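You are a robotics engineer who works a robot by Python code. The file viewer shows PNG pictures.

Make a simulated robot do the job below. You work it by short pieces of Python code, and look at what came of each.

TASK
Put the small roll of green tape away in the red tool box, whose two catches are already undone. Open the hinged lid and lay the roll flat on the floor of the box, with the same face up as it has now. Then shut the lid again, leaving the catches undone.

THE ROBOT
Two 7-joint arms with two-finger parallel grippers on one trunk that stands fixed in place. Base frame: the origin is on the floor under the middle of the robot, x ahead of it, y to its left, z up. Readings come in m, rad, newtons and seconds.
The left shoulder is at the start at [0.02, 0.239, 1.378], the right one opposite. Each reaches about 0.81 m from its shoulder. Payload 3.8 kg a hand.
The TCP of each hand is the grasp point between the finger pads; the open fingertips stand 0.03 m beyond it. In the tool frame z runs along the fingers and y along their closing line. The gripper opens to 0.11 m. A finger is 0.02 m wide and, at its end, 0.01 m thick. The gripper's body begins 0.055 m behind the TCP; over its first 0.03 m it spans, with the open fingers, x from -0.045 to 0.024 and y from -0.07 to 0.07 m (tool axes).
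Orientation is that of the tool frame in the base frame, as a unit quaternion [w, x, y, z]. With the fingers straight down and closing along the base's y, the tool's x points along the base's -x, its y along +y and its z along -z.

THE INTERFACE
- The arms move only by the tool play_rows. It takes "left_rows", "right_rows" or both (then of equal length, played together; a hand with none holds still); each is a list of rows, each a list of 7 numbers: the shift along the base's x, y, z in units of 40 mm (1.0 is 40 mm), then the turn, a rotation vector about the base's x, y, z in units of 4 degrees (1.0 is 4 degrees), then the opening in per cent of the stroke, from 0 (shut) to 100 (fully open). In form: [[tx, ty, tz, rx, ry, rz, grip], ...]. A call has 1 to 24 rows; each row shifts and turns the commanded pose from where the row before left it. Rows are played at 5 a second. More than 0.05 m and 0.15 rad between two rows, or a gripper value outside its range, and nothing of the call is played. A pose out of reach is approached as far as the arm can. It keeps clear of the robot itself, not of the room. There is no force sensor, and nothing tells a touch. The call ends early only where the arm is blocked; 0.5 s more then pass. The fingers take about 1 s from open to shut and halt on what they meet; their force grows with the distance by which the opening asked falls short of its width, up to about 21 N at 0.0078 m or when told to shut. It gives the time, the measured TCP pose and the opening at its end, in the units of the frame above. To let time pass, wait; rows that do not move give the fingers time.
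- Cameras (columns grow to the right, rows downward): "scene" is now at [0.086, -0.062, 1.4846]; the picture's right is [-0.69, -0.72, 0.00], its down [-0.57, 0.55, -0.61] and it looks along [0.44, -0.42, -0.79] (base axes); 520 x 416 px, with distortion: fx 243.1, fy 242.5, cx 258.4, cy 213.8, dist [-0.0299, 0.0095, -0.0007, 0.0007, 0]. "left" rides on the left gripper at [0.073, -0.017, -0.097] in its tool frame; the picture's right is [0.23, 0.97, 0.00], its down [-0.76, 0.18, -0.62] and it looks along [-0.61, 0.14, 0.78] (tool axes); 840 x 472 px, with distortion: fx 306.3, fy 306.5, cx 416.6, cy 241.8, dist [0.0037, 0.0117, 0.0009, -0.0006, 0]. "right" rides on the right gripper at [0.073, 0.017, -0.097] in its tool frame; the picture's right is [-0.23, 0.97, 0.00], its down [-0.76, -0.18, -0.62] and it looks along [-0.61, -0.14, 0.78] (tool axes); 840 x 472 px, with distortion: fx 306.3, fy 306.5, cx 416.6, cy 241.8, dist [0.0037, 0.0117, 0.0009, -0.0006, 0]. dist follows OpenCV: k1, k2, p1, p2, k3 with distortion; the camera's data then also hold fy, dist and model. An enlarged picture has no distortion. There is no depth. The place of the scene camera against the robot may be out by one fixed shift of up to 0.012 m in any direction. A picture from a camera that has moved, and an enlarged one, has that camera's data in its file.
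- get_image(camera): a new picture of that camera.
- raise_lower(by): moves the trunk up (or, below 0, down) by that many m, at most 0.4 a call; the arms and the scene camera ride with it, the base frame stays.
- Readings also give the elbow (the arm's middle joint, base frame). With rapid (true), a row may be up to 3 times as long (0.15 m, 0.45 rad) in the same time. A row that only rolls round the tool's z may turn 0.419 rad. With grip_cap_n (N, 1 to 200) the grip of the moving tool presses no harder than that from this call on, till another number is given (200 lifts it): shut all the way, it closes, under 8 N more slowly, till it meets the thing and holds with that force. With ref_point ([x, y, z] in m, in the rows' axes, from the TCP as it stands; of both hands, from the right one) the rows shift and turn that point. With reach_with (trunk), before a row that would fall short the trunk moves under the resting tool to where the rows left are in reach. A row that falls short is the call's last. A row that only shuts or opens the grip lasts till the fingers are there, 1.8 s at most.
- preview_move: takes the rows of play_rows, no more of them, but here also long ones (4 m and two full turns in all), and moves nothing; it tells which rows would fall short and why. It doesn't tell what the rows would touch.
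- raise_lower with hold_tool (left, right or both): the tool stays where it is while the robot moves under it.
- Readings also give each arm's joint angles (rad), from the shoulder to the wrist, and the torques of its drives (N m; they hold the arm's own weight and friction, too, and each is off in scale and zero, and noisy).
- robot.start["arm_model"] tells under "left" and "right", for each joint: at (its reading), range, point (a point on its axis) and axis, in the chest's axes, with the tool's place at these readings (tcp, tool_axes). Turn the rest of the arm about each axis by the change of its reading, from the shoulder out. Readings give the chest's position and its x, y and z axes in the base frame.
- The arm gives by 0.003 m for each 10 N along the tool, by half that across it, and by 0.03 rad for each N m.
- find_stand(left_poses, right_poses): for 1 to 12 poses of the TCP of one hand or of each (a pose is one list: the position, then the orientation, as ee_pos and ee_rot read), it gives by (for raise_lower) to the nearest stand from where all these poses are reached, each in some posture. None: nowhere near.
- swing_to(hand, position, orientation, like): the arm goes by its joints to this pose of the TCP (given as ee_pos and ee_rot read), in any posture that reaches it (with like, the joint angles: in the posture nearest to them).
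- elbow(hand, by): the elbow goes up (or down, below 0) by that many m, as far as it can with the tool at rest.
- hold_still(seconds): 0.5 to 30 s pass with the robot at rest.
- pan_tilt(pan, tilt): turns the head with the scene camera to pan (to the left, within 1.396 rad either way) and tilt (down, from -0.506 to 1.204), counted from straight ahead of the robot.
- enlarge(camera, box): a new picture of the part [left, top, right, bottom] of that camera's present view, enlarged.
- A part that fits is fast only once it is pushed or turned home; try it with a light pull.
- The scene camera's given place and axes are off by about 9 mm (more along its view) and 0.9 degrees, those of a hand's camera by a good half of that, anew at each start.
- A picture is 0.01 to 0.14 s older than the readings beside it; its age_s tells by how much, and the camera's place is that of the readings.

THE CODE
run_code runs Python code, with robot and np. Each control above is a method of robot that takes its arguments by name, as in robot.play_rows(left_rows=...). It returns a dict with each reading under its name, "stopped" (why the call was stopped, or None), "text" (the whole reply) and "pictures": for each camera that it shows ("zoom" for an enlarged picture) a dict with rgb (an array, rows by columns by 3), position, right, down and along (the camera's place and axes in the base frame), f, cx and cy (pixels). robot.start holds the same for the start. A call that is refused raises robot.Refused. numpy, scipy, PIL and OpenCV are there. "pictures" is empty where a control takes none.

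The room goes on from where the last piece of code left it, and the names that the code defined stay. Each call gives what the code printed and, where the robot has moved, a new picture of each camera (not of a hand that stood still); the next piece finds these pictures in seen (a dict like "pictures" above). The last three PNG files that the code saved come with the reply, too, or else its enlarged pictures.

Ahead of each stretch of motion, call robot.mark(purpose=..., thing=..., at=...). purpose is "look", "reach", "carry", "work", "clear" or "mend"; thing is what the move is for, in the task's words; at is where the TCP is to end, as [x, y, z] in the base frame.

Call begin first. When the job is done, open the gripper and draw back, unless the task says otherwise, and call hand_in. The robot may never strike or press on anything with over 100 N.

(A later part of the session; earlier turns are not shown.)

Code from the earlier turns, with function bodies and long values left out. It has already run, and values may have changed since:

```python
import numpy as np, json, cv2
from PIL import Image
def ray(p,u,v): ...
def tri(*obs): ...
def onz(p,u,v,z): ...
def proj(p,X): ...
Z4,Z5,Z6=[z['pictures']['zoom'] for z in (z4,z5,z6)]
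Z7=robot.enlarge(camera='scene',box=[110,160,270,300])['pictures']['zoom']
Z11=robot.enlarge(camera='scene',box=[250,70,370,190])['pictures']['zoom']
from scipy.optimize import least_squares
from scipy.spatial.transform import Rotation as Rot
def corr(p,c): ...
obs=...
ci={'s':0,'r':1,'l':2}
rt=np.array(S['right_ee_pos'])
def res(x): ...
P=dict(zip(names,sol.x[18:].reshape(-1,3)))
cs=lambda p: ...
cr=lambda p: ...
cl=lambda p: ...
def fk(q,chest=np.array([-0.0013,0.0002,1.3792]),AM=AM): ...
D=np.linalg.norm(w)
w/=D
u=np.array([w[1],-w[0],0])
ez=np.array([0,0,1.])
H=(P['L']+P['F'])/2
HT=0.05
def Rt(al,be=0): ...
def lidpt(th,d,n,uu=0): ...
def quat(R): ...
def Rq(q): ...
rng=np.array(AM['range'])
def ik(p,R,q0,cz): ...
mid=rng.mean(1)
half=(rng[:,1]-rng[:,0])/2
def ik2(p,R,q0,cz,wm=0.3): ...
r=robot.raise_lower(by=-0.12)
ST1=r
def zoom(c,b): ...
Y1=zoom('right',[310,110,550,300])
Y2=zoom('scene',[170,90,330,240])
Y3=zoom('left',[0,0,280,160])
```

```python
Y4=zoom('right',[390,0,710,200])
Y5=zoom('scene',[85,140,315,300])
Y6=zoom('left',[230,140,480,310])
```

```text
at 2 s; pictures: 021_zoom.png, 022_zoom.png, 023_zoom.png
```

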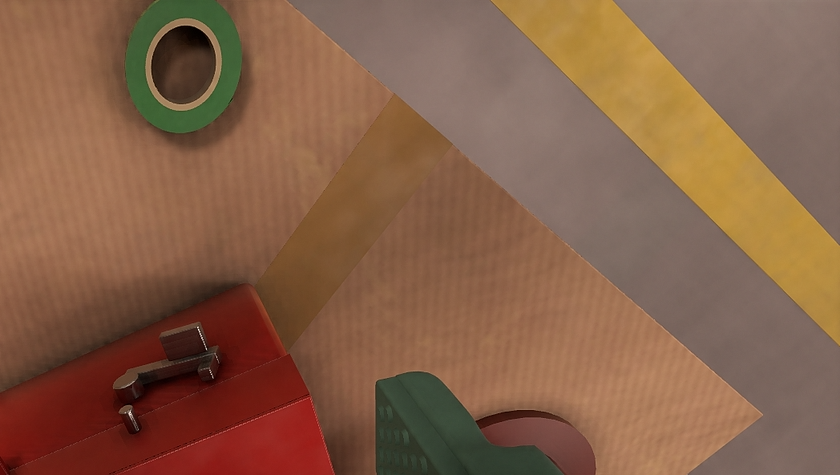

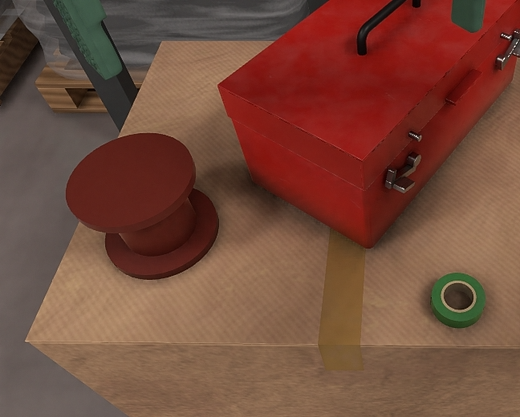

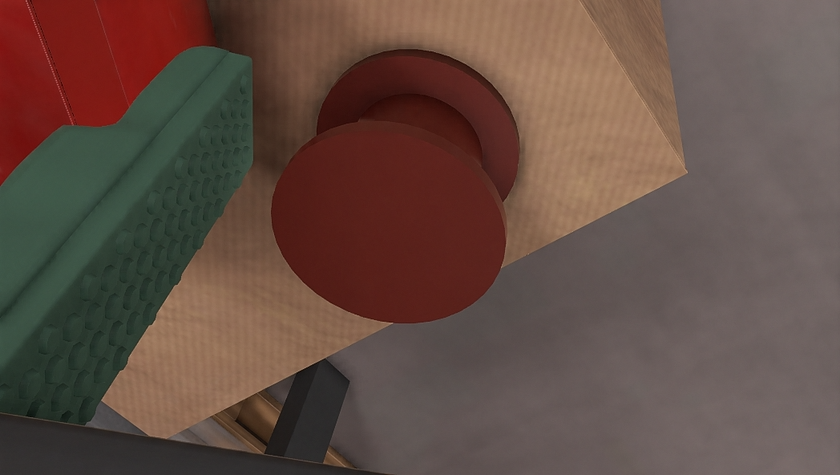

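```python
def corr2(p,c):
    A=np.c_[p['right'],p['down'],p['along']];q=dict(p)
    q['position']=np.array(p['position'])+A@c[:3]
    B=A@Rot.from_rotvec(c[3:]).as_matrix()
    q['right'],q['down'],q['along']=B.T
    return q
OB={n:[(c,0,p,a,b) for c,p,a,b in o] for n,o in obs.items()}
def add(n,view,*l):
    OB.setdefault(n,[]).extend([(c,view,p,a,b) for c,p,a,b in l])
add('N',1,('r',Y1,602,143),('s',Y2,246,304),('l',Y3,529,180),('r',Y4,310,396))
add('Nb',1,('r',Y1,578,98),('s',Y2,247,340),('l',Y3,604,160),('r',Y4,289,353))
add('L',1,('r',Y1,688,432),('s',Y2,67,209),('s',Y5,218,85))
add('F',1,('s',Y2,304,31)); add('R',1,('s',Y2,457,82))
add('C1',1,('r',Y4,763,414),('s',Y5,25,341),('l',Y6,688,172))
add('C2',1,('s',Y5,161,41))
add('tape',1,('r',Y4,184,65),('s',Y5,458,296))
add('tabN',1,('r',Y1,273,206),('s',Y2,358,230),('l',Y3,137,98))
add('tabF',1,('r',Y1,165,252),('s',Y2,392,194))
add('pinN',1,('r',Y1,407,158),('s',Y2,316,275),('l',Y3,331,115))
add('pinF',1,('s',Y2,428,152))
add('hN',1,('r',Y1,408,392),('s',Y2,245,170));add('hF',1,('r',Y1,229,452),('s',Y2,312,111))
add('T1',0,('r',Z5,811,184),('s',Z7,428,406));add('T1',1,('r',Y4,394,93),('s',Y5,361,346))
add('T2',0,('s',Z7,380,405));add('T2',1,('r',Y4,454,145),('s',Y5,319,345))
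del OB['spool']
P0=dict(P);P0['T1']=np.array([.33,-.17,.79]);P0['T2']=np.array([.36,-.14,.79])
sig2=np.array([[.008,.008,.014]+[.010]*3,[.003,.003,.004]+[.006]*3,[.003,.003,.004]+[.006]*3])
def BA(extra=None,show=True):
    global C2,PP,VW
    nm=list(OB);vs=sorted({(c,v) for o in OB.values() for c,v,*_ in o})
    def un(x): return x[:18].reshape(3,6),dict(zip(vs,x[18:18+6*len(vs)].reshape(-1,6))),dict(zip(nm,x[18+6*len(vs):].reshape(-1,3)))
    def res(x):
        C,V,P=un(x);r=list((C/sig2).ravel())
        for v in V.values(): r+=list(v/np.array([.0005]*3+[.0012]*3))
        cache={}
        for n in nm:
            for c,v,p,a,b in OB[n]:
                s=max(1.0,0.35*p['f']/(243 if c=='s' else 306))
                if n in('hN','hF'): s*=2.5
                if id(p) not in cache: cache[id(p)]=corr2(p,C[ci[c]]+V[(c,v)])
                r+=list((proj(cache[id(p)],P[n])-[a,b])/s)
        for a,b in(('N','L'),('N','F'),('N','R'),('C1','C2'),('C1','T1'),('C1','T2'),('tabN','tabF'),('pinN','pinF'),('hN','hF'),('hN','N')): r.append((P[a][2]-P[b][2])/0.0007)
        r+=list((P['N']+P['F']-P['L']-P['R'])[:2]/0.001)
        r.append((P['L']-P['N'])@(P['R']-P['N'])/0.37/0.001)
        r+=list((P['N']-P['Nb'])[:2]/0.0007)
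        q=corr2(Z11,C[0]+V[('s',0)])
        r+=list((proj(q,rt+[0,0.06,-0.03])-[196,247])/8);r+=list((proj(q,rt+[0,-0.06,-0.03])-[356,142])/8)
        if extra: r+=extra(C,P)
        return np.array(r)
    s=least_squares(res,np.r_[np.zeros(18+6*len(vs)),np.array([P0[n] for n in nm]).ravel()],loss='soft_l1',x_scale=0.01)
    C2,VW,PP=un(s.x);P0.update(PP)
    sd=np.sqrt(np.diag(np.linalg.inv(s.jac.T@s.jac)))[18+6*len(vs):].reshape(-1,3)
    if show:
        print(C2,s.cost,np.abs(s.fun).max())
        for n,d in zip(nm,sd): print(n,PP[n],d)
        print('dims',np.linalg.norm(PP['L']-PP['N']),np.linalg.norm(PP['R']-PP['N']))
    return s
s_=BA()
```

```text
[[-0.0104 -0.0186 -0.0154  0.0042 -0.0056  0.012 ]
 [ 0.0014 -0.002   0.0034 -0.0048  0.0073  0.0054]
 [-0.0005 -0.     -0.0009  0.0127 -0.0016 -0.0084]] 35.34571717276029 3.6624814370871377
N [ 0.3849 -0.2853  0.9735] [0.0028 0.0025 0.0035]
Nb [ 0.3847 -0.2852  0.924 ] [0.0028 0.0025 0.0037]
L [ 0.5882 -0.2442  0.9735] [0.0037 0.0029 0.0035]
F [ 0.6672 -0.6348  0.9732] [0.0047 0.0044 0.0036]
R [ 0.464  -0.6759  0.9735] [0.0041 0.0044 0.0035]
C1 [0.5718 0.0775 0.7993] [0.0046 0.0035 0.005 ]
C2 [ 0.9665 -0.3145  0.7994] [0.0072 0.0048 0.005 ]
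tape [ 0.2585 -0.3101  0.8175] [0.0029 0.0027 0.005 ]
tabN [ 0.4031 -0.4503  0.931 ] [0.0031 0.0031 0.0038]
tabF [ 0.4167 -0.5187  0.9315] [0.0034 0.0034 0.0038]
pinN [ 0.3893 -0.3742  0.9384] [0.0029 0.0027 0.0037]
pinF [ 0.4345 -0.5941  0.9382] [0.0036 0.0037 0.0037]
hN [ 0.5147 -0.4021  0.9735] [0.0035 0.0031 0.0035]
hF [ 0.5379 -0.5201  0.9737] [0.0039 0.0037 0.0036]
T1 [ 0.3008 -0.194   0.7992] [0.003  0.0026 0.0049]
T2 [ 0.3352 -0.1596  0.7995] [0.0031 0.0026 0.005 ]
dims 0.20740773521587091 0.3985734164746234
at 2 s; pictures: none, as the robot has not moved
```

```python
def setbox():
    global w,u,D,H,HT
    w=PP['L']-PP['N'];w[2]=0;D=np.linalg.norm(w);w/=D;u=np.array([w[1],-w[0],0])
    H=(PP['L']+PP['F'])/2;H[2]=PP['Nb'][2];HT=PP['N'][2]-PP['Nb'][2]
    print('w',w,'D',D,'H',H,'HT',HT)
    for n in('tabN','tabF','pinN','pinF'): v=PP[n]-H;print(n,np.array([v@w+D,v@u,v[2]]))
setbox()
CZ=1.258;ch=np.array([0.0005,0.0014,CZ])
U0=-0.012
R0=Rt(28)
tip_in=lidpt(0,-D-0.003,-0.0125,U0)
pre=tip_in-0.055*R0[:,2]+0.04*R0[:,1]-0.03*R0[:,2]
q0=np.array(ST1['right_joint angles'])
for seed in([-0.3,0.85,0.1,1.9,-1.6,0.5,-2.0],[-0.5,1.0,0.3,1.9,-1.6,0.3,-2.0]):
    q1,e,pts=ik2(pre,R0,np.array(seed),CZ,0.1);print(pre,q1,e,pts[3])
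    for t in np.linspace(0,1,9):
        p,R,pts=fk(q0+(q1-q0)*t,ch)
        print(round(t,2),p,'tips',p+0.03*R[:,2]+0.06*R[:,1],p+0.03*R[:,2]-0.06*R[:,1],'elb',pts[3],'wr',pts[5])
```

```text
w [0.9802 0.198  0.    ] D 0.20740773504982082 H [ 0.6277 -0.4395  0.924 ] HT 0.04948284648409873
tabN [-0.0149 -0.0338  0.007 ]
tabF [-0.0151  0.0358  0.0075]
pinN [-0.0133 -0.1112  0.0144]
pinF [-0.0126  0.1132  0.0142]
[ 0.3639 -0.4805  0.9867] [-0.6509  0.7597  0.6035  2.0372 -1.8263  0.6311 -2.0148] 1.153775997016834e-06 [-0.0965 -0.4728  1.0665]
0.0 [ 0.2876 -0.3646  1.1998] tips [ 0.2876 -0.3046  1.1698] [ 0.2875 -0.4246  1.1698] elb [ 0.0561 -0.5478  1.3426] wr [ 0.2876 -0.3646  1.3898]
0.12 [ 0.3162 -0.3592  1.1739] tips [ 0.325  -0.2954  1.1549] [ 0.314  -0.4131  1.1341] elb [ 0.0545 -0.5566  1.2999] wr [ 0.2954 -0.39    1.3603]
0.25 [ 0.3421 -0.3583  1.1502] tips [ 0.3599 -0.294   1.1428] [ 0.3379 -0.4047  1.102 ] elb [ 0.0471 -0.56    1.2572] wr [ 0.2991 -0.4147  1.3265]
0.38 [ 0.3643 -0.3636  1.1272] tips [ 0.3911 -0.3022  1.1313] [ 0.3585 -0.4014  1.0721] elb [ 0.034  -0.5581  1.2158] wr [ 0.298  -0.4381  1.2889]
0.5 [ 0.3815 -0.3757  1.1036] tips [ 0.4166 -0.3205  1.1181] [ 0.3748 -0.4045  1.0434] elb [ 0.0157 -0.5508  1.1769] wr [ 0.2914 -0.4596  1.2484]
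0.62 [ 0.3919 -0.3947  1.0781] tips [ 0.4344 -0.3484  1.1015] [ 0.3852 -0.4146  1.0144] elb [-0.0072 -0.5382  1.1416] wr [ 0.2787 -0.4783  1.2057]
0.75 [ 0.3938 -0.4195  1.05  ] tips [ 0.442  -0.3842  1.0804] [ 0.388  -0.4314  0.9842] elb [-0.034  -0.5206  1.111 ] wr [ 0.2595 -0.4938  1.1619]
0.88 [ 0.3855 -0.4485  1.0193] tips [ 0.4375 -0.4253  1.0548] [ 0.3815 -0.4537  0.9525] elb [-0.0635 -0.4983  1.0857] wr [ 0.2337 -0.5054  1.1183]
1.0 [ 0.3657 -0.4793  0.9867] tips [ 0.4193 -0.4685  1.0256] [ 0.3641 -0.4797  0.9196] elb [-0.0947 -0.4716  1.0665] wr [ 0.2013 -0.5125  1.076 ]
[ 0.3639 -0.4805  0.9867] [-0.7521  0.8624  0.5905  2.0372 -1.805   0.5021 -1.9548] 1.2597204115105445e-06 [-0.0981 -0.4941  1.0972]
0.0 [ 0.2876 -0.3646  1.1998] tips [ 0.2876 -0.3046  1.1698] [ 0.2875 -0.4246  1.1698] elb [ 0.0561 -0.5478  1.3426] wr [ 0.2876 -0.3646  1.3898]
0.12 [ 0.3172 -0.3573  1.1718] tips [ 0.3262 -0.2936  1.1528] [ 0.3145 -0.4112  1.132 ] elb [ 0.0558 -0.556   1.3035] wr [ 0.2971 -0.3881  1.3582]
0.25 [ 0.3438 -0.3549  1.1462] tips [ 0.3622 -0.2908  1.1388] [ 0.3387 -0.4011  1.0979] elb [ 0.0493 -0.5598  1.2644] wr [ 0.3022 -0.4112  1.3228]
0.38 [ 0.3665 -0.359   1.1218] tips [ 0.3941 -0.298   1.1257] [ 0.3594 -0.3965  1.0666] elb [ 0.0367 -0.5592  1.2268] wr [ 0.3018 -0.4334  1.2842]
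0.5 [ 0.3839 -0.3706  1.0972] tips [ 0.4201 -0.3159  1.1114] [ 0.3757 -0.3989  1.0369] elb [ 0.0184 -0.5543  1.1918] wr [ 0.2955 -0.4542  1.2431]
0.62 [ 0.3942 -0.3897  1.0714] tips [ 0.4377 -0.3441  1.0944] [ 0.3861 -0.409   1.0077] elb [-0.005  -0.545   1.1604] wr [ 0.2825 -0.473   1.2005]
0.75 [ 0.3957 -0.4154  1.0441] tips [ 0.4447 -0.3808  1.074 ] [ 0.3887 -0.4267  0.9784] elb [-0.0326 -0.5316  1.1337] wr [ 0.2625 -0.4893  1.1577]
0.88 [ 0.3866 -0.446   1.0155] tips [ 0.439  -0.4233  1.0507] [ 0.3819 -0.4508  0.9488] elb [-0.0634 -0.5141  1.1125] wr [ 0.2354 -0.5026  1.1157]
1.0 [ 0.3657 -0.4793  0.9867] tips [ 0.4193 -0.4685  1.0256] [ 0.3641 -0.4797  0.9196] elb [-0.0963 -0.4929  1.0972] wr [ 0.2013 -0.5125  1.076 ]
at 2 s; pictures: none, as the robot has not moved
```

```python
pre=tip_in-0.062*R0[:,2]+0.043*R0[:,1]-0.03*R0[:,2]+np.array([0,0,0.004])
q1,e,pts=ik2(pre,R0,np.array([-0.5,0.9,0.3,1.9,-1.6,0.4,-2.0]),CZ,0.1);print(pre,q1,e,pts[3])
robot.mark(purpose='reach',thing='hinged lid of the red tool box',at=pre.tolist())
r=robot.swing_to(hand='right',position=pre.tolist(),orientation=quat(R0),like=q1.tolist())
print(r['text']);ST2=r
```

```text
[ 0.3593 -0.4815  0.9966] [-0.7262  0.8102  0.6365  2.0623 -1.805   0.5841 -1.9742] 1.1254804950116068e-06 [-0.1026 -0.4842  1.0856]
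time: 4.5
left_ee_pos: [0.3548, -0.0429, 1.2403]
left_ee_rot: [0.0, 0.0, 1.0, 0.0]
left_gripper_width: 0.1102
left_joint angles: [1.911, 0.122, -1.417, 1.625, -1.218, 1.738, -1.581]
left_joint torques: [14.79, 2.48, 5.57, -1.22, 0.02, 0.0, 0.02]
left_elbow: [0.3239, 0.248, 1.3684]
right_ee_pos: [0.3586, -0.4818, 0.9958]
right_ee_rot: [0.328, 0.542, 0.662, 0.4]
right_gripper_width: 0.1101
right_joint angles: [-0.719, 0.792, 0.639, 2.063, -1.803, 0.593, -1.99]
right_joint torques: [1.25, 7.5, 5.11, 3.97, -0.04, -0.72, -0.06]
right_elbow: [-0.1021, -0.4818, 1.0829]
trunk travel left (down, up): [-0.355, 0.215]
chest position: [-0.0009, -0.0001, 1.2593]
chest axes: [[1.0, 0.0, 0.0], [0.0, 1.0, 0.0], [0.0, 0.0, 1.0]]
head pan, tilt: [-0.761, 0.915]
at 5 s; pictures: scene, right
```

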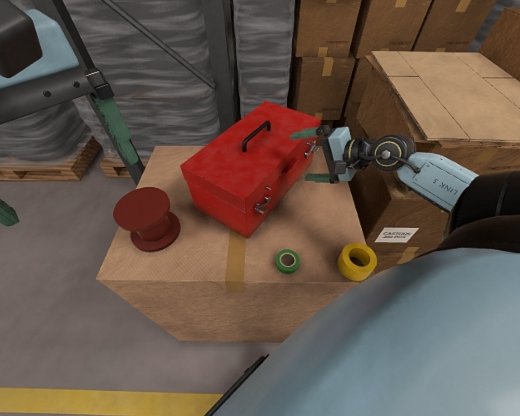

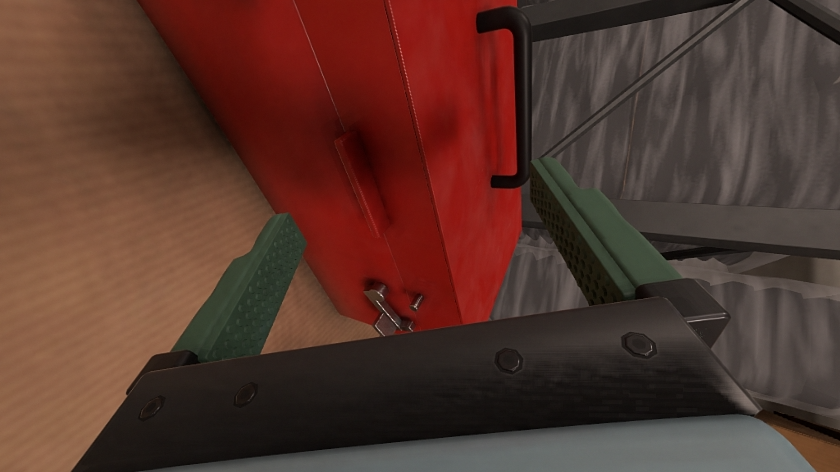

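```python
X1=zoom('right',[260,110,480,260])
X2=zoom('right',[340,150,560,340])
X3=zoom('scene',[260,110,350,200])
for n in('tabN','tabF','pinF','F','hF','hN'): print(n,proj(corr2(X1,C2[1]),PP[n]),proj(corr2(X2,C2[1]),PP[n]))
```

```text
tabN [323.6752  92.9367] [144.5907 -26.5293]
tabF [446.5986 401.0958] [241.6995 216.9148]
pinF [560.6918 622.9007] [331.8325 392.1395]
F [897.2433 380.0084] [597.7065 200.2558]
hF [805.5198 228.7333] [525.2454  80.7493]
hN [ 762.0717 -265.8536] [ 490.9216 -309.9718]
at 5 s; pictures: 026_zoom.png, 027_zoom.png, 028_zoom.png
```

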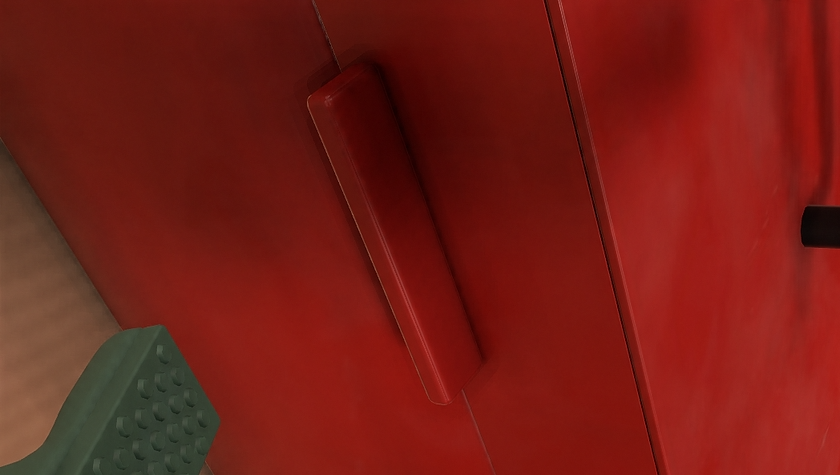

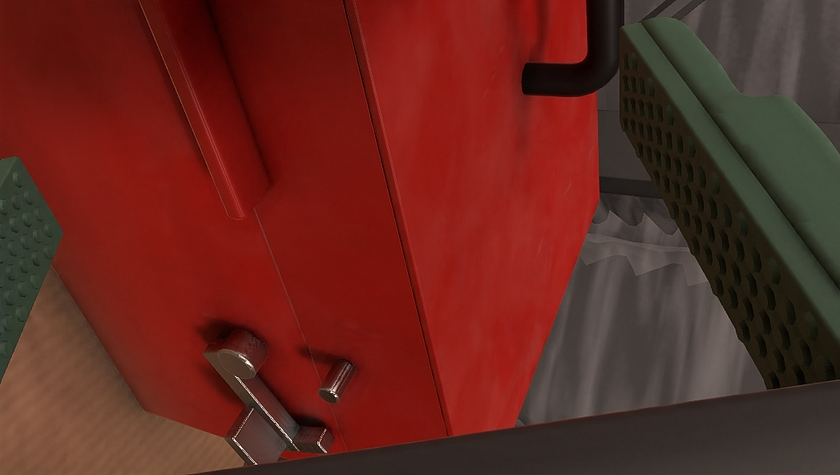

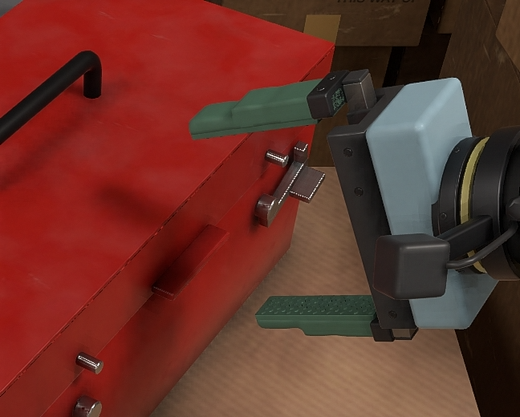

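```python
add('tabN',2,('r',X1,326,97),('s',X3,170,291));add('tabF',2,('r',X1,449,402),('s',X3,228,231))
add('pinF',2,('r',X2,329,396),('s',X3,284,160));add('F',2,('r',X2,599,202));add('hF',2,('r',X2,526,79),('s',X3,92,94));add('R',2,('s',X3,335,43));add('pinN',2,('s',X3,97,367))
s_=BA();setbox()
def pose(r): return np.array(r['right_ee_pos']),Rq(r['right_ee_rot'])
p,R=pose(ST2)
for sy in(-1,1):
    for sx in(-1,1):
        X=p+R@np.array([sx*0.01,sy*0.055,0.03])
        print(sy,sx,proj(corr2(X3,C2[0]),X),proj(corr2(X1,C2[1]),X),proj(corr2(X2,C2[1]),X))
```

```text
[[-0.0102 -0.0185 -0.0152  0.0042 -0.0051  0.0127]
 [ 0.0015 -0.0021  0.0034 -0.0048  0.0061  0.0055]
 [-0.0006 -0.0001 -0.0007  0.0128 -0.0026 -0.008 ]] 41.78781895794327 3.2317937103288443
N [ 0.3848 -0.2856  0.9735] [0.0021 0.0014 0.0025]
Nb [ 0.3845 -0.2855  0.924 ] [0.0022 0.0014 0.0027]
L [ 0.588  -0.2448  0.9735] [0.0028 0.0016 0.0026]
F [ 0.6665 -0.6353  0.9734] [0.0028 0.0026 0.0025]
R [ 0.4631 -0.6764  0.9736] [0.0024 0.0026 0.0026]
C1 [0.572  0.0768 0.799 ] [0.0041 0.0021 0.0038]
C2 [ 0.9665 -0.3156  0.7991] [0.0056 0.0029 0.0039]
tape [ 0.2584 -0.3104  0.8173] [0.0021 0.0017 0.0039]
tabN [ 0.4029 -0.4508  0.9314] [0.002  0.0016 0.0026]
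tabF [ 0.4162 -0.5185  0.9322] [0.002  0.0019 0.0026]
pinN [ 0.3893 -0.3748  0.9378] [0.002  0.0016 0.0027]
pinF [ 0.434  -0.5954  0.937 ] [0.0022 0.0023 0.0027]
hN [ 0.5144 -0.4025  0.9737] [0.0025 0.0019 0.0026]
hF [ 0.5373 -0.5199  0.9739] [0.0026 0.0021 0.0026]
T1 [ 0.3008 -0.1943  0.7989] [0.0025 0.0016 0.0038]
T2 [ 0.3352 -0.16    0.7992] [0.0026 0.0017 0.0038]
dims 0.20733083208696268 0.39851973330209717
w [0.9804 0.1968 0.    ] D 0.20733082287113608 H [ 0.6273 -0.4401  0.924 ] HT 0.0495714291506717
tabN [-0.0148 -0.0336  0.0074]
tabF [-0.0151  0.0354  0.0083]
pinN [-0.0132 -0.1109  0.0138]
pinF [-0.0127  0.1143  0.0131]
-1 -1 [269.1903 294.85  ] [227.7421 413.6041] [ 68.804  226.7963]
-1 1 [253.1444 314.4724] [168.5234 311.7108] [ 22.0215 146.3011]
1 -1 [210.8821 123.8813] [923.7366 276.1419] [618.636  118.2018]
1 1 [192.2547 142.5673] [923.0231 149.248 ] [618.0724  17.9563]
at 5 s; pictures: none, as the robot has not moved
```

```python
CMD=[pre.copy(),R0.copy()]
def rows_from(poses,start=None):
    p,R=start or CMD;rows=[]
    for p2,R2,g in poses:
        rows.append([*((p2-p)/0.04),*(np.degrees(Rot.from_matrix(R2@R.T).as_rotvec())/4),float(np.clip(g/0.11*100,0,100))]);p,R=p2,R2
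    return [[float(a) for a in r] for r in rows]
def play(poses,**k):
    global LAST
    r=None
    for i in range(0,len(poses),24):
        part=poses[i:i+24]
        r=robot.play_rows(right_rows=rows_from(part),**k);CMD[0],CMD[1]=part[-1][0].copy(),part[-1][1].copy()
        p,R=pose(r);print('t',r['time'],'stopped',r['stopped'],'pos',p,'err',p-CMD[0],np.degrees(Rot.from_matrix(R@CMD[1].T).as_rotvec()).round(2),'g',r['right_gripper_width'],'q',r['right_joint angles'],'tau',r['right_joint torques'],'elb',r['right_elbow'])
        if r['stopped']: print(r['text']);break
    LAST=r;return r
TAB=0.015
def hook(th,al,s,g,be=0,drop=0,uu=None):
    uu=U0 if uu is None else uu
    R=Rt(al);y,z=R[:,1],R[:,2]
    B=lidpt(th,-D,0,uu);E=lidpt(th,-D-TAB,0,uu)
    off=min(0,(E-B)@y)-drop
    tip=B+off*y+s*z
    R2=Rt(al,be)
    c=B+off*y+g/2*y
    return c+(s-0.03)*R2[:,2],R2,g
def clear(th,pz):
    p,R,g=pz;y,z=R[:,1],R[:,2]
    def L(X): v=X-H;t=np.radians(th);return np.array([v@(w*np.cos(t)-ez*np.sin(t))+D,v@(w*np.sin(t)+ez*np.cos(t))])
    lo=p-g/2*y+0.03*z;up=p+g/2*y+0.03*z
    T=lidpt(th,-D,HT)
    upc=min((up-T)@y,L(up)[1]-HT if L(up)[0]>0 else 1)
    body=min(max(-((X-H)@w+D),X[2]-H[2]) for X in[lo,lo-0.01*y,lo-0.016*y-0.03*z,lo-0.018*y-0.06*z])
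    return 'lo',L(lo).round(4),'up',L(up).round(4),'upclear',round(upc,4),'body',round(body,4)
sch=[(0,28,-0.002,.08),(2,28,-0.002,.08),(5,28,-0.002,.08),(8,28,-0.002,.08),(11,29,0.002,.08),(14,30,0.007,.08),(18,31,0.014,.076),(22,33,0.021,.072),(26,34.5,0.028,.068),(30,36,0.034,.064),(34,38,0.039,.064),(38,40,0.042,.060),(42,42,.044,.060),(46,44,.045,.056)]
for a in sch: print(a,*clear(a[0],hook(*a)))
pin=hook(0,28,-0.002,.08,drop=0.006);print(pin[0],*clear(0,pin))
```

```text
(0, 28, -0.002, 0.08) lo [-0.0051 -0.0053] up [0.0325 0.0654] upclear 0.0158 body 0.0051
(2, 28, -0.002, 0.08) lo [-0.0047 -0.005 ] up [0.0304 0.0669] upclear 0.0173 body 0.0047
(5, 28, -0.002, 0.08) lo [-0.0041 -0.0046] up [0.0271 0.069 ] upclear 0.0195 body 0.0084
(8, 28, -0.002, 0.08) lo [-0.0036 -0.0041] up [0.0237 0.071 ] upclear 0.0215 body 0.0164
(11, 29, 0.002, 0.08) lo [ 0.0005 -0.005 ] up [0.0252 0.0711] upclear 0.0215 body 0.0258
(14, 30, 0.007, 0.08) lo [ 0.0056 -0.0059] up [0.0276 0.071 ] upclear 0.0214 body 0.0344
(18, 31, 0.014, 0.076) lo [ 0.0129 -0.0064] up [0.03   0.0676] upclear 0.018 body 0.0454
(22, 33, 0.021, 0.072) lo [ 0.0201 -0.0068] up [0.0338 0.0639] upclear 0.0143 body 0.0554
(26, 34.5, 0.028, 0.068) lo [ 0.0274 -0.0063] up [0.0374 0.0609] upclear 0.0114 body 0.065
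(30, 36, 0.034, 0.064) lo [ 0.0336 -0.0051] up [0.0403 0.0585] upclear 0.009 body 0.0743
(34, 38, 0.039, 0.064) lo [ 0.0388 -0.0038] up [0.0433 0.0601] upclear 0.0105 body 0.0832
(38, 40, 0.042, 0.06) lo [ 0.042 -0.002] up [0.0441 0.058 ] upclear 0.0084 body 0.0926
(42, 42, 0.044, 0.06) lo [0.044 0.   ] up [0.044 0.06 ] upclear 0.0104 body 0.1019
(46, 44, 0.045, 0.056) lo [0.045  0.0016] up [0.043  0.0575] upclear 0.0065 body 0.1107
[ 0.4063 -0.4722  0.9628] lo [-0.0079 -0.0106] up [0.0297 0.0601] upclear 0.0105 body 0.0079
at 5 s; pictures: none, as the robot has not moved
```

```python
def interp(a,b,n,ease=False):
    out=[];rv=Rot.from_matrix(b[1]@a[1].T).as_rotvec()
    for i in range(1,n+1):
        t=i/n
        if ease: t=1-(1-t)**1.6
        out.append((a[0]+(b[0]-a[0])*t,Rot.from_rotvec(rv*t).as_matrix()@a[1],a[2]+(b[2]-a[2])*t))
    return out
pin=hook(0,28,0.0032,.082,drop=0.005);print(pin[0],*clear(0,pin))
a=(CMD[0],CMD[1],0.082)
way=interp(a,pin,6,True)
sch=[(0,28,0.0003,.082),(2,28,0,.082),(5,28,-0.0005,.082),(8,28,-0.0005,.082),(11,29,0.002,.082),(14,30,0.007,.078),(18,31,0.014,.074),(22,33,0.021,.070),(26,34.5,0.028,.066),(30,36,0.034,.066),(34,38,0.039,.062),(38,40,0.042,.062)]
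rest=[hook(*s) for s in sch]+[hook(55,48,.045,.056),hook(70,55,.045,.054,5),hook(88,59,.045,.054,14),hook(100,58,.045,.07,20)]
print(robot.preview_move(right_rows=rows_from(way+rest))['text'])
robot.mark(purpose='reach',thing='hinged lid of the red tool box',at=pin[0].tolist())
r=play(way)
```

```text
[ 0.4118 -0.4711  0.9621] lo [-0.0028 -0.0121] up [0.0357 0.0603] upclear 0.0107 body 0.0028
every row is in reach
t 6.1 stopped None pos [ 0.4111 -0.4715  0.9621] err [-0.0007 -0.0004 -0.    ] [ 0.02 -0.32  0.01] g 0.0818 q [-0.48, 0.843, 0.377, 1.915, -1.927, 0.538, -1.925] tau [4.3, 8.24, 5.13, 3.87, -0.05, -0.73, -0.09] elb [-0.0507, -0.486, 1.063]
at 6 s; pictures: scene, right
```

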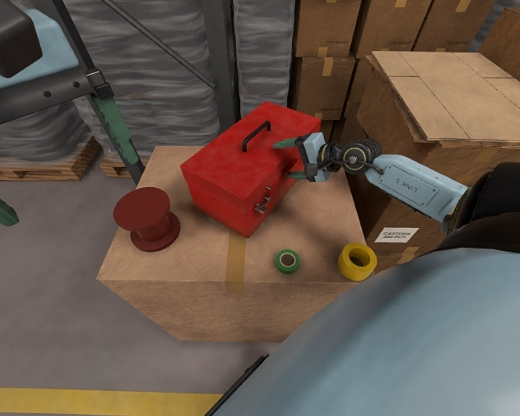

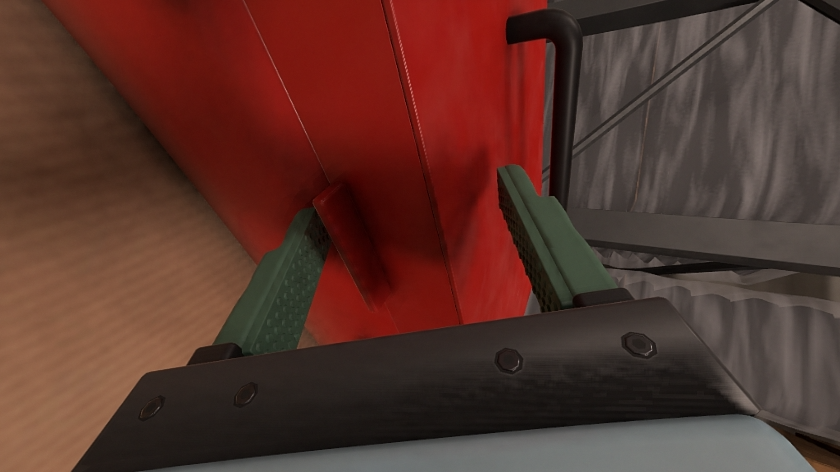

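```python
def ov(p,cam,pts,name,lines=()):
    im=np.ascontiguousarray(p['rgb']).copy();q=corr2(p,C2[ci[cam]])
    for X in pts:
        a=proj(q,X);cv2.circle(im,(int(a[0]),int(a[1])),3,(0,255,255),-1)
    for A,B in lines:
        for t in np.linspace(0,1,40):
            a=proj(q,A+(B-A)*t);cv2.circle(im,(int(a[0]),int(a[1])),1,(255,255,0),-1)
    Image.fromarray(im).save(name)
X4=zoom('right',[250,160,430,320]);X5=zoom('scene',[255,125,335,200])
p,R=pose(LAST)
tips=[p+R@np.array([sx*0.01,sy*0.041,0.03]) for sx in(-1,1) for sy in(-1,1)]
ov(X4,'r',tips+[PP['tabN'],PP['tabF']],'a.png',[(lidpt(0,-D,0,-.1),lidpt(0,-D,0,.1))])
ov(X5,'s',tips+[PP['tabN'],PP['tabF']],'b.png')
```

```text
at 6 s; pictures: a.png, b.png
```

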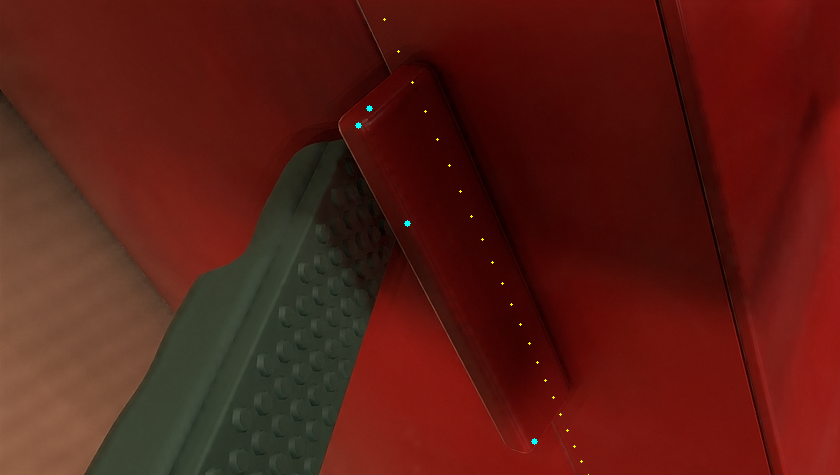

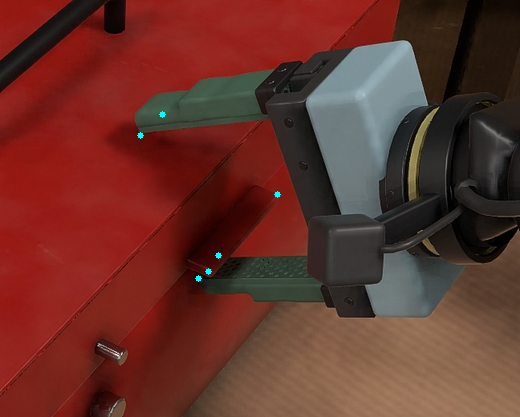

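```python
way=[hook(*s) for s in sch]
robot.mark(purpose='work',thing='hinged lid of the red tool box',at=way[-1][0].tolist())
r=play(way)
def lidlines(th): 
    W=0.1992
    return [(lidpt(th,-D,0,-W),lidpt(th,-D,0,W)),(lidpt(th,-D,HT,-W),lidpt(th,-D,HT,W)),(lidpt(th,-D,HT,-W),lidpt(th,0,HT,-W)),(lidpt(th,-D,0,-W),lidpt(th,0,0,-W)),(lidpt(0,-D,0,-W),lidpt(0,0,0,-W)),(lidpt(0,-D,0,-W),lidpt(0,-D,0,W))]
X6=zoom('scene',[160,60,340,240]);ov(X6,'s',[],'a.png',lidlines(38))
```

```text
t 8.8 stopped None pos [ 0.4922 -0.4556  1.0668] err [-0.0008 -0.0008 -0.0004] [-0.21  0.13  0.02] g 0.0618 q [0.087, 1.15, 0.033, 1.869, -2.011, 0.935, -1.491] tau [8.57, 10.56, 6.11, 2.62, -0.34, -1.0, -0.15] elb [0.0606, -0.5348, 1.1306]
at 9 s; pictures: scene, right, a.png
```

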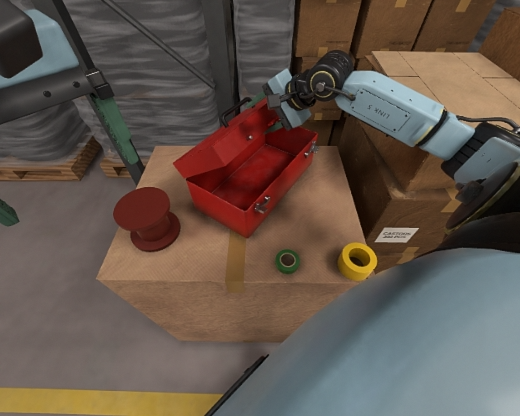

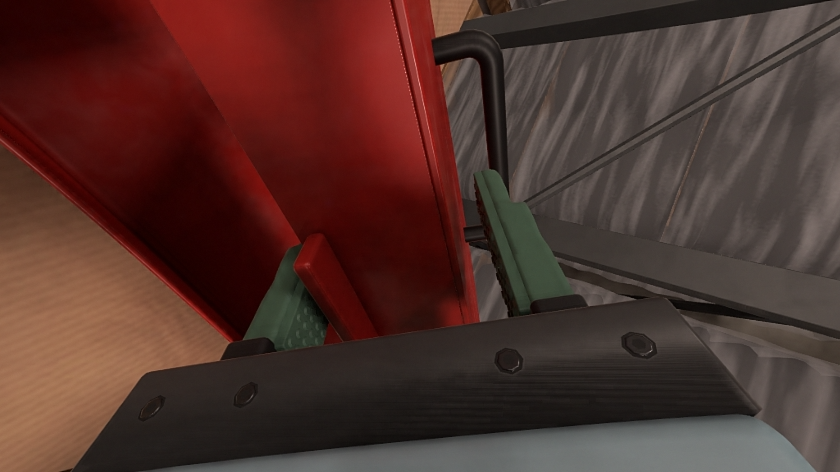

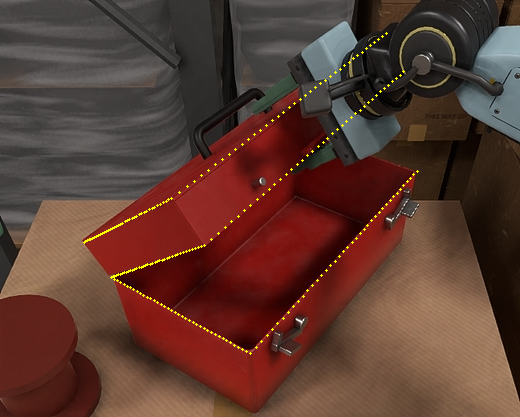

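```python
sch2=[(42,42,.044,.058,0),(46,44,.045,.058,0),(51,46.5,.046,.0545,1),(56,49,.047,.0545,3),(61,51.5,.047,.0545,5),(65,53.5,.048,.0545,7),(69,55,.048,.0545,9),(73,56.5,.048,.0545,11),(77,58,.048,.0545,13),(81,59,.048,.0545,14.5),(84,59.5,.048,.0545,15.5)]
way=[hook(*s) for s in sch2]
print(robot.preview_move(right_rows=rows_from(way))['text'])
robot.mark(purpose='work',thing='hinged lid of the red tool box',at=way[-1][0].tolist())
r=play(way)
X6=zoom('scene',[150,40,340,240]);ov(X6,'s',[],'a.png',lidlines(84))
```

```text
every row is in reach
t 11.5 stopped None pos [ 0.6374 -0.4311  1.1293] err [ 0.0011 -0.0002  0.0003] [ 0.07  0.09 -0.06] g 0.0546 q [1.14, 0.714, -0.632, 1.229, -2.428, 1.496, -1.524] tau [15.7, 3.97, 4.13, 3.54, -0.37, -0.49, -0.06] elb [0.2624, -0.4336, 1.1741]
at 11 s; pictures: scene, right, a.png
```

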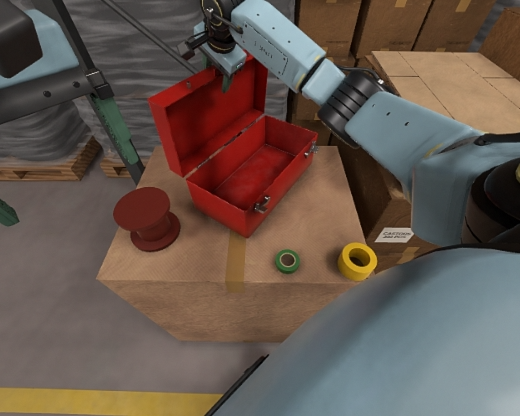

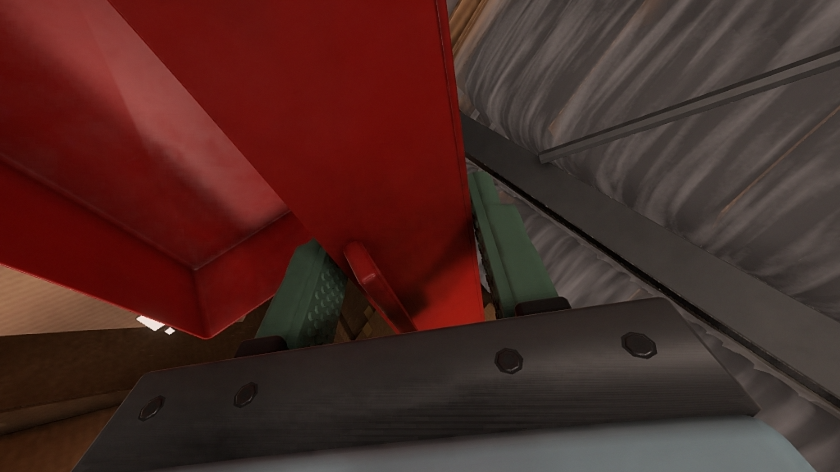

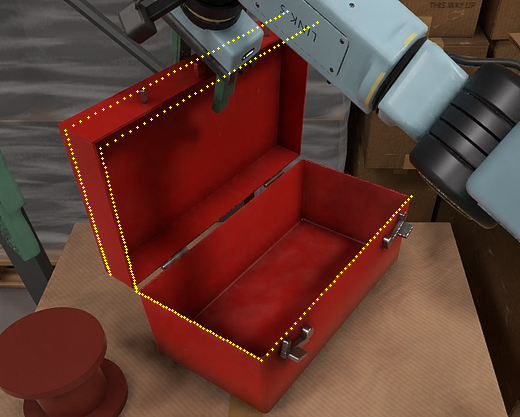

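```python
W=0.1992
def lidpt2(th,d,n,uu,hw,hz):
    o=hw*w+hz*ez;t=np.radians(th);dd=w*np.cos(t)-ez*np.sin(t);nn=w*np.sin(t)+ez*np.cos(t)
    return H+o+(d-hw)*dd+(n-hz)*nn+uu*u
X7=zoom('scene',[140,80,230,190]);X8=zoom('left',[0,0,420,330])
for th in(86,87,88): print(th,[proj(corr2(X7,C2[0]),lidpt(th,*a,-W)).round(1) for a in[(-D,0),(-D,HT),(0,HT),(0,0)]])
```

```text
86 [array([185.5, 112.7]), array([123.4,  81.6]), array([213.3, 347.5]), array([261.6, 376.7])]
87 [array([180.8, 110.4]), array([119.6,  80.9]), array([213.6, 348.3]), array([261.6, 376.7])]
88 [array([176.2, 108.2]), array([115.8,  80.3]), array([213.9, 349.2]), array([261.6, 376.7])]
at 11 s; pictures: 041_zoom.png, 042_zoom.png
```

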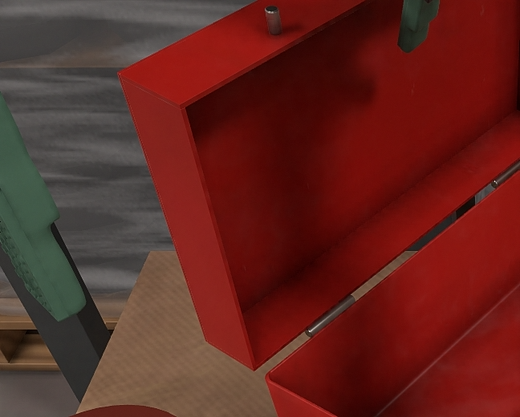

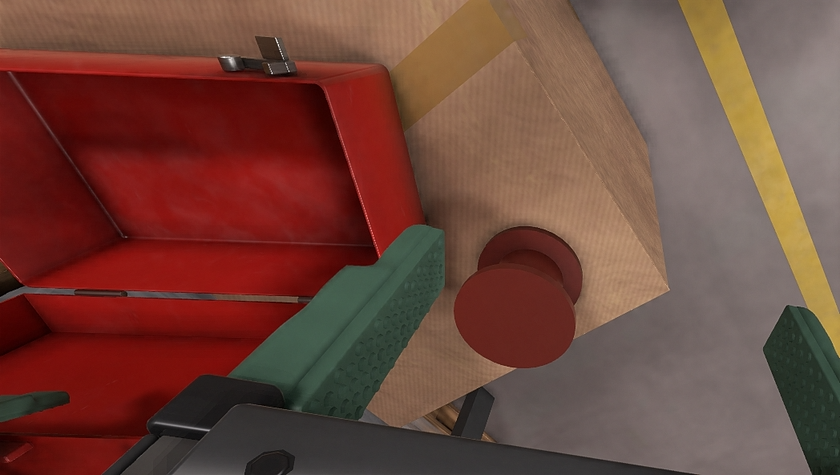

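```python
s2=lambda p:corr2(p,C2[0]); r2=lambda p:corr2(p,C2[1]); l2=lambda p:corr2(p,C2[2])
def f(x):
    return np.concatenate([proj(s2(X7),lidpt2(x[0],*a,-W,x[1],x[2]))-b for a,b in[((-D,0),(181,107)),((-D,HT),(118,74)),((0,HT),(206,342)),((0,0),(252,370))]])
s=least_squares(f,[87,0,0],x_scale=[1,.001,.001]);print(s.x,s.fun)
def box(X): v=X-H;return np.array([v@w+D,v@u,X[2]])
X,e=tri((s2(X6),302,219),(l2(X8),124,237));print('floor back far',X,box(X),e)
X,e=tri((s2(X6),303,161),(l2(X8),22,287));print('rim back far',X,box(X),e)
print('floor front far',box(onz(l2(X8),9,71,0.803)))
HW,HZ=s.x[1],s.x[2]
def hookT(th,al,s,g,be=0,drop=0,uu=None):
    uu=U0 if uu is None else uu
    R=Rt(al);y,z=R[:,1],R[:,2]
    B=lidpt2(th,-D,0,uu,HW,HZ);T=lidpt2(th,-D,HT,uu,HW,HZ)
    c=B+((T-B)@y+drop-g/2)*y
    R2=Rt(al,be)
    return c+(s-0.03)*R2[:,2],R2,g
print(CMD[0],hookT(s.x[0],59.5,.05,.0545,15.5)[0])
way=[hookT(*a) for a in[(90,59.5,.05,.061,16.5),(93,59,.05,.068,17.5),(96,58.5,.05,.075,18.5),(99,58,.05,.08,19.5),(103,57,.05,.085,21),(107,55,.054,.09,23),(111,53,.057,.09,24),(115,51,.06,.09,25)]]
print(robot.preview_move(right_rows=rows_from(way))['text'])
q=np.array(LAST['right_joint angles'])
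for a in way:
    q,e,pts=ik2(a[0],a[1],q,CZ,0.1);print(a[0],q.round(2),round(e,4),np.linalg.norm(pts[5]-pts[1]).round(3))
```

```text
[84.818   0.005  -0.0027] [-0.5262  0.2883 -0.0688  0.5159 -0.7031 -1.6877  1.7152  0.327 ]
floor back far [ 0.6708 -0.6408  0.7935] [0.2105 0.2054 0.7935] [0.001, 0.001]
rim back far [ 0.6797 -0.6508  0.9096] [0.2172 0.2169 0.9096] [0.0033, 0.0033]
floor front far [0.0233 0.1961 0.803 ]
[ 0.6363 -0.4309  1.129 ] [ 0.6391 -0.4309  1.1253]
every row is in reach
[ 0.6534 -0.4284  1.1233] [ 1.2   0.69 -0.73  1.13 -2.42  1.43 -1.52] 0.0 0.556
[ 0.6601 -0.4274  1.1205] [ 1.24  0.69 -0.81  1.1  -2.4   1.38 -1.49] 0.0 0.56
[ 0.6667 -0.4264  1.117 ] [ 1.27  0.69 -0.88  1.07 -2.38  1.34 -1.46] 0.0 0.564
[ 0.6739 -0.4253  1.1132] [ 1.29  0.68 -0.95  1.04 -2.37  1.3  -1.43] 0.0 0.568
[ 0.684  -0.4238  1.1075] [ 1.32  0.66 -1.02  0.99 -2.37  1.24 -1.4 ] 0.0 0.574
[ 0.6958 -0.4236  1.0972] [ 1.33  0.64 -1.09  0.94 -2.38  1.16 -1.35] 0.0 0.58
[ 0.7089 -0.4226  1.0876] [ 1.35  0.61 -1.16  0.86 -2.38  1.07 -1.32] 0.0 0.588
[ 0.7217 -0.4218  1.0768] [ 1.36  0.56 -1.21  0.78 -2.38  0.98 -1.29] 0.0 0.596
at 11 s; pictures: scene
```

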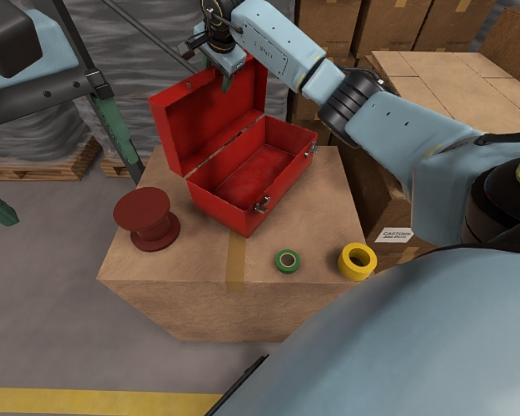

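```python
way=[hookT(*a) for a in[(87.5,59.5,.049,.058,16),(90.5,59.5,.05,.064,17),(93.5,59,.05,.070,18),(96.5,58.5,.05,.076,19),(99,58,.05,.08,19.5)]]
robot.mark(purpose='work',thing='hinged lid of the red tool box',at=way[-1][0].tolist())
r=play(way)
X7=zoom('scene',[130,70,230,190])
for th in(95,99,103): print(th,[proj(s2(X7),lidpt2(th,*a,-W,HW,HZ)).round(1) for a in[(-D,0),(-D,HT),(0,HT),(0,0)]])
```

```text
t 12.9 stopped None pos [ 0.6756 -0.4257  1.114 ] err [ 0.0017 -0.0004  0.0008] [-0.05  0.01  0.17] g 0.0808 q [1.197, 0.613, -0.702, 1.042, -2.532, 1.372, -1.522] tau [16.38, 2.77, 3.25, 3.8, -0.43, -0.29, -0.08] elb [0.2827, -0.4097, 1.1784]
95 [array([163.4, 116.6]), array([114.5, 101.7]), array([230.4, 354.8]), array([271.4, 374.2])]
99 [array([148.9, 113.2]), array([103.8, 104. ]), array([231.8, 358.2]), array([271.2, 374.3])]
103 [array([135.5, 111.5]), array([ 94.5, 107.8]), array([233.3, 361.6]), array([271. , 374.4])]
at 13 s; pictures: scene, right, 046_zoom.png
```

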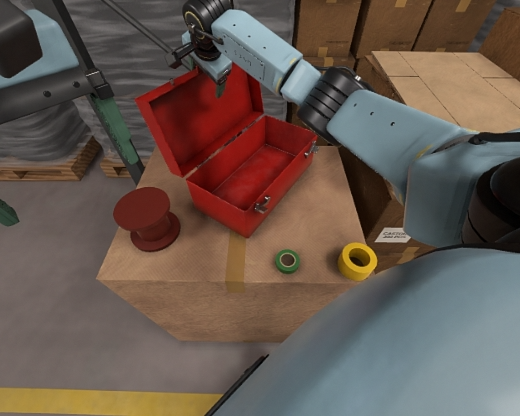

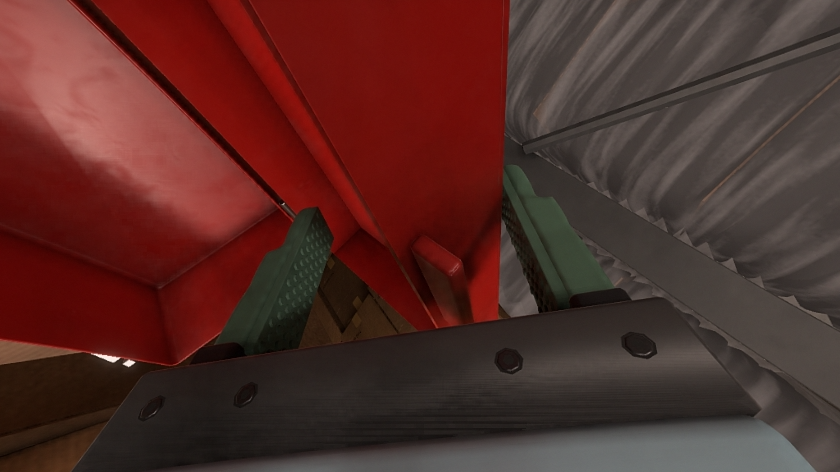

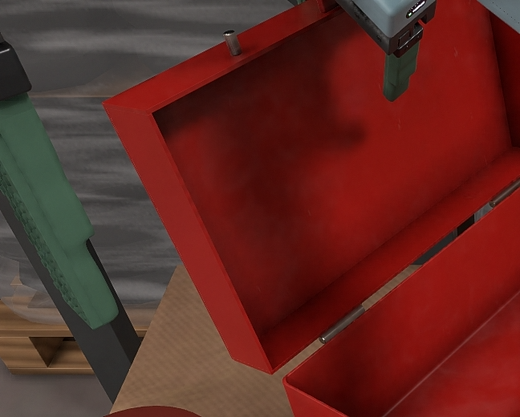

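```python
way=[hookT(*a) for a in[(101.5,57.5,.05,.085,18),(104,57,.051,.09,16.5),(106,56.5,.052,.094,15)]]
robot.mark(purpose='work',thing='hinged lid of the red tool box',at=way[-1][0].tolist())
r=play(way)
X7=zoom('scene',[130,70,230,190])
for th in(100,103,106): print(th,[proj(s2(X7),lidpt2(th,*a,-W,HW,HZ)).round(1) for a in[(-D,0),(-D,HT),(0,HT),(0,0)]])
```

```text
t 13.8 stopped None pos [ 0.6906 -0.4214  1.0984] err [ 0.0004 -0.0004 -0.0004] [0.22 0.08 0.08] g 0.0944 q [1.21, 0.571, -0.679, 0.915, -2.47, 1.278, -1.597] tau [17.77, 2.17, 3.45, 3.81, -0.35, -0.66, -0.11] elb [0.2896, -0.397, 1.1809]
100 [array([145.4, 112.6]), array([101.3, 104.8]), array([232.1, 359.1]), array([271.2, 374.4])]
103 [array([135.5, 111.5]), array([ 94.4, 107.9]), array([233.3, 361.7]), array([271. , 374.4])]
106 [array([126.3, 111.4]), array([ 88.3, 111.7]), array([234.6, 364.3]), array([270.9, 374.5])]
at 14 s; pictures: scene, right, 049_zoom.png
```

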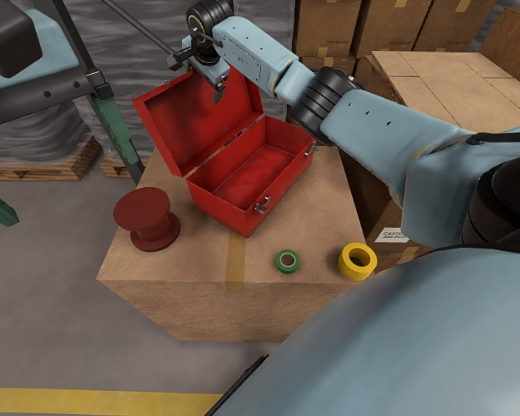

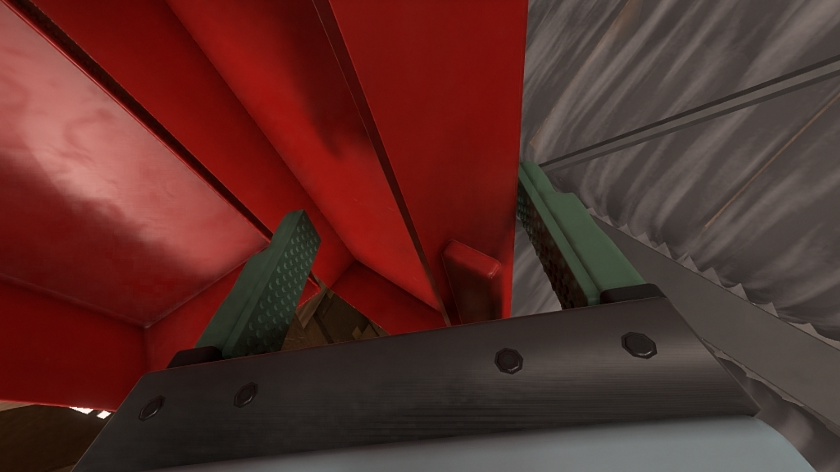

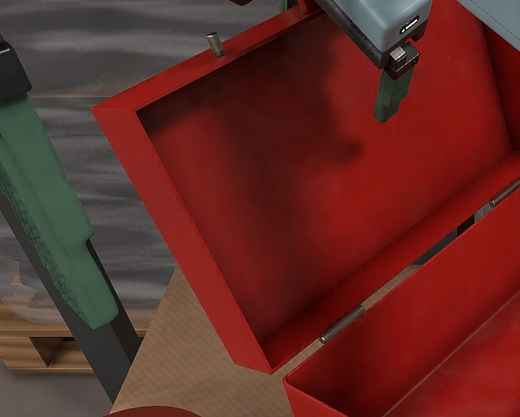

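```python
X9=zoom('right',[450,140,630,320])
p,R=pose(LAST)
for th in (104,105,106):
    T=lidpt2(th,-D,HT,U0,HW,HZ);print(th,R.T@(T-p))
ov(X9,'r',[],'a.png',[(lidpt2(105,-D,HT,-.1,HW,HZ),lidpt2(105,-D,HT,.1,HW,HZ))])
X10=zoom('left',[0,100,420,470])
```

```text
104 [0.0084 0.0434 0.0073]
105 [0.0092 0.0452 0.0106]
106 [0.0101 0.047  0.0139]
at 14 s; pictures: a.png
```

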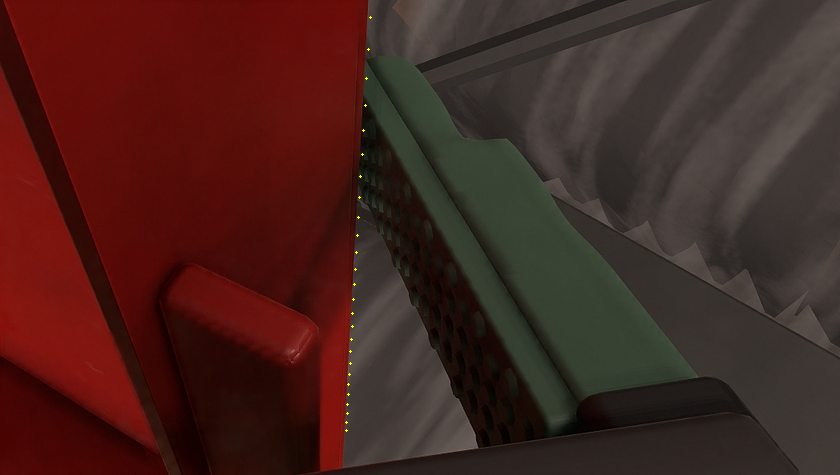

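```python
p0,Rr=CMD[0].copy(),CMD[1].copy()
way=[(p0+0.002*Rr[:,2],Rr,0.101),(p0+0.003*Rr[:,2],Rr,0.108)]
robot.mark(purpose='clear',thing='hinged lid of the red tool box',at=way[-1][0].tolist())
r=play(way)
X7=zoom('scene',[130,70,230,190]);X9=zoom('right',[450,140,630,320])
```

```text
t 14.3 stopped None pos [ 0.692  -0.4218  1.0972] err [ 0.     -0.0004  0.0009] [0.19 0.06 0.16] g 0.1081 q [1.211, 0.567, -0.681, 0.902, -2.47, 1.269, -1.6] tau [17.3, 2.84, 3.48, 4.08, -0.31, -0.65, -0.11] elb [0.2921, -0.3952, 1.1798]
at 14 s; pictures: scene, right, 054_zoom.png, 055_zoom.png
```

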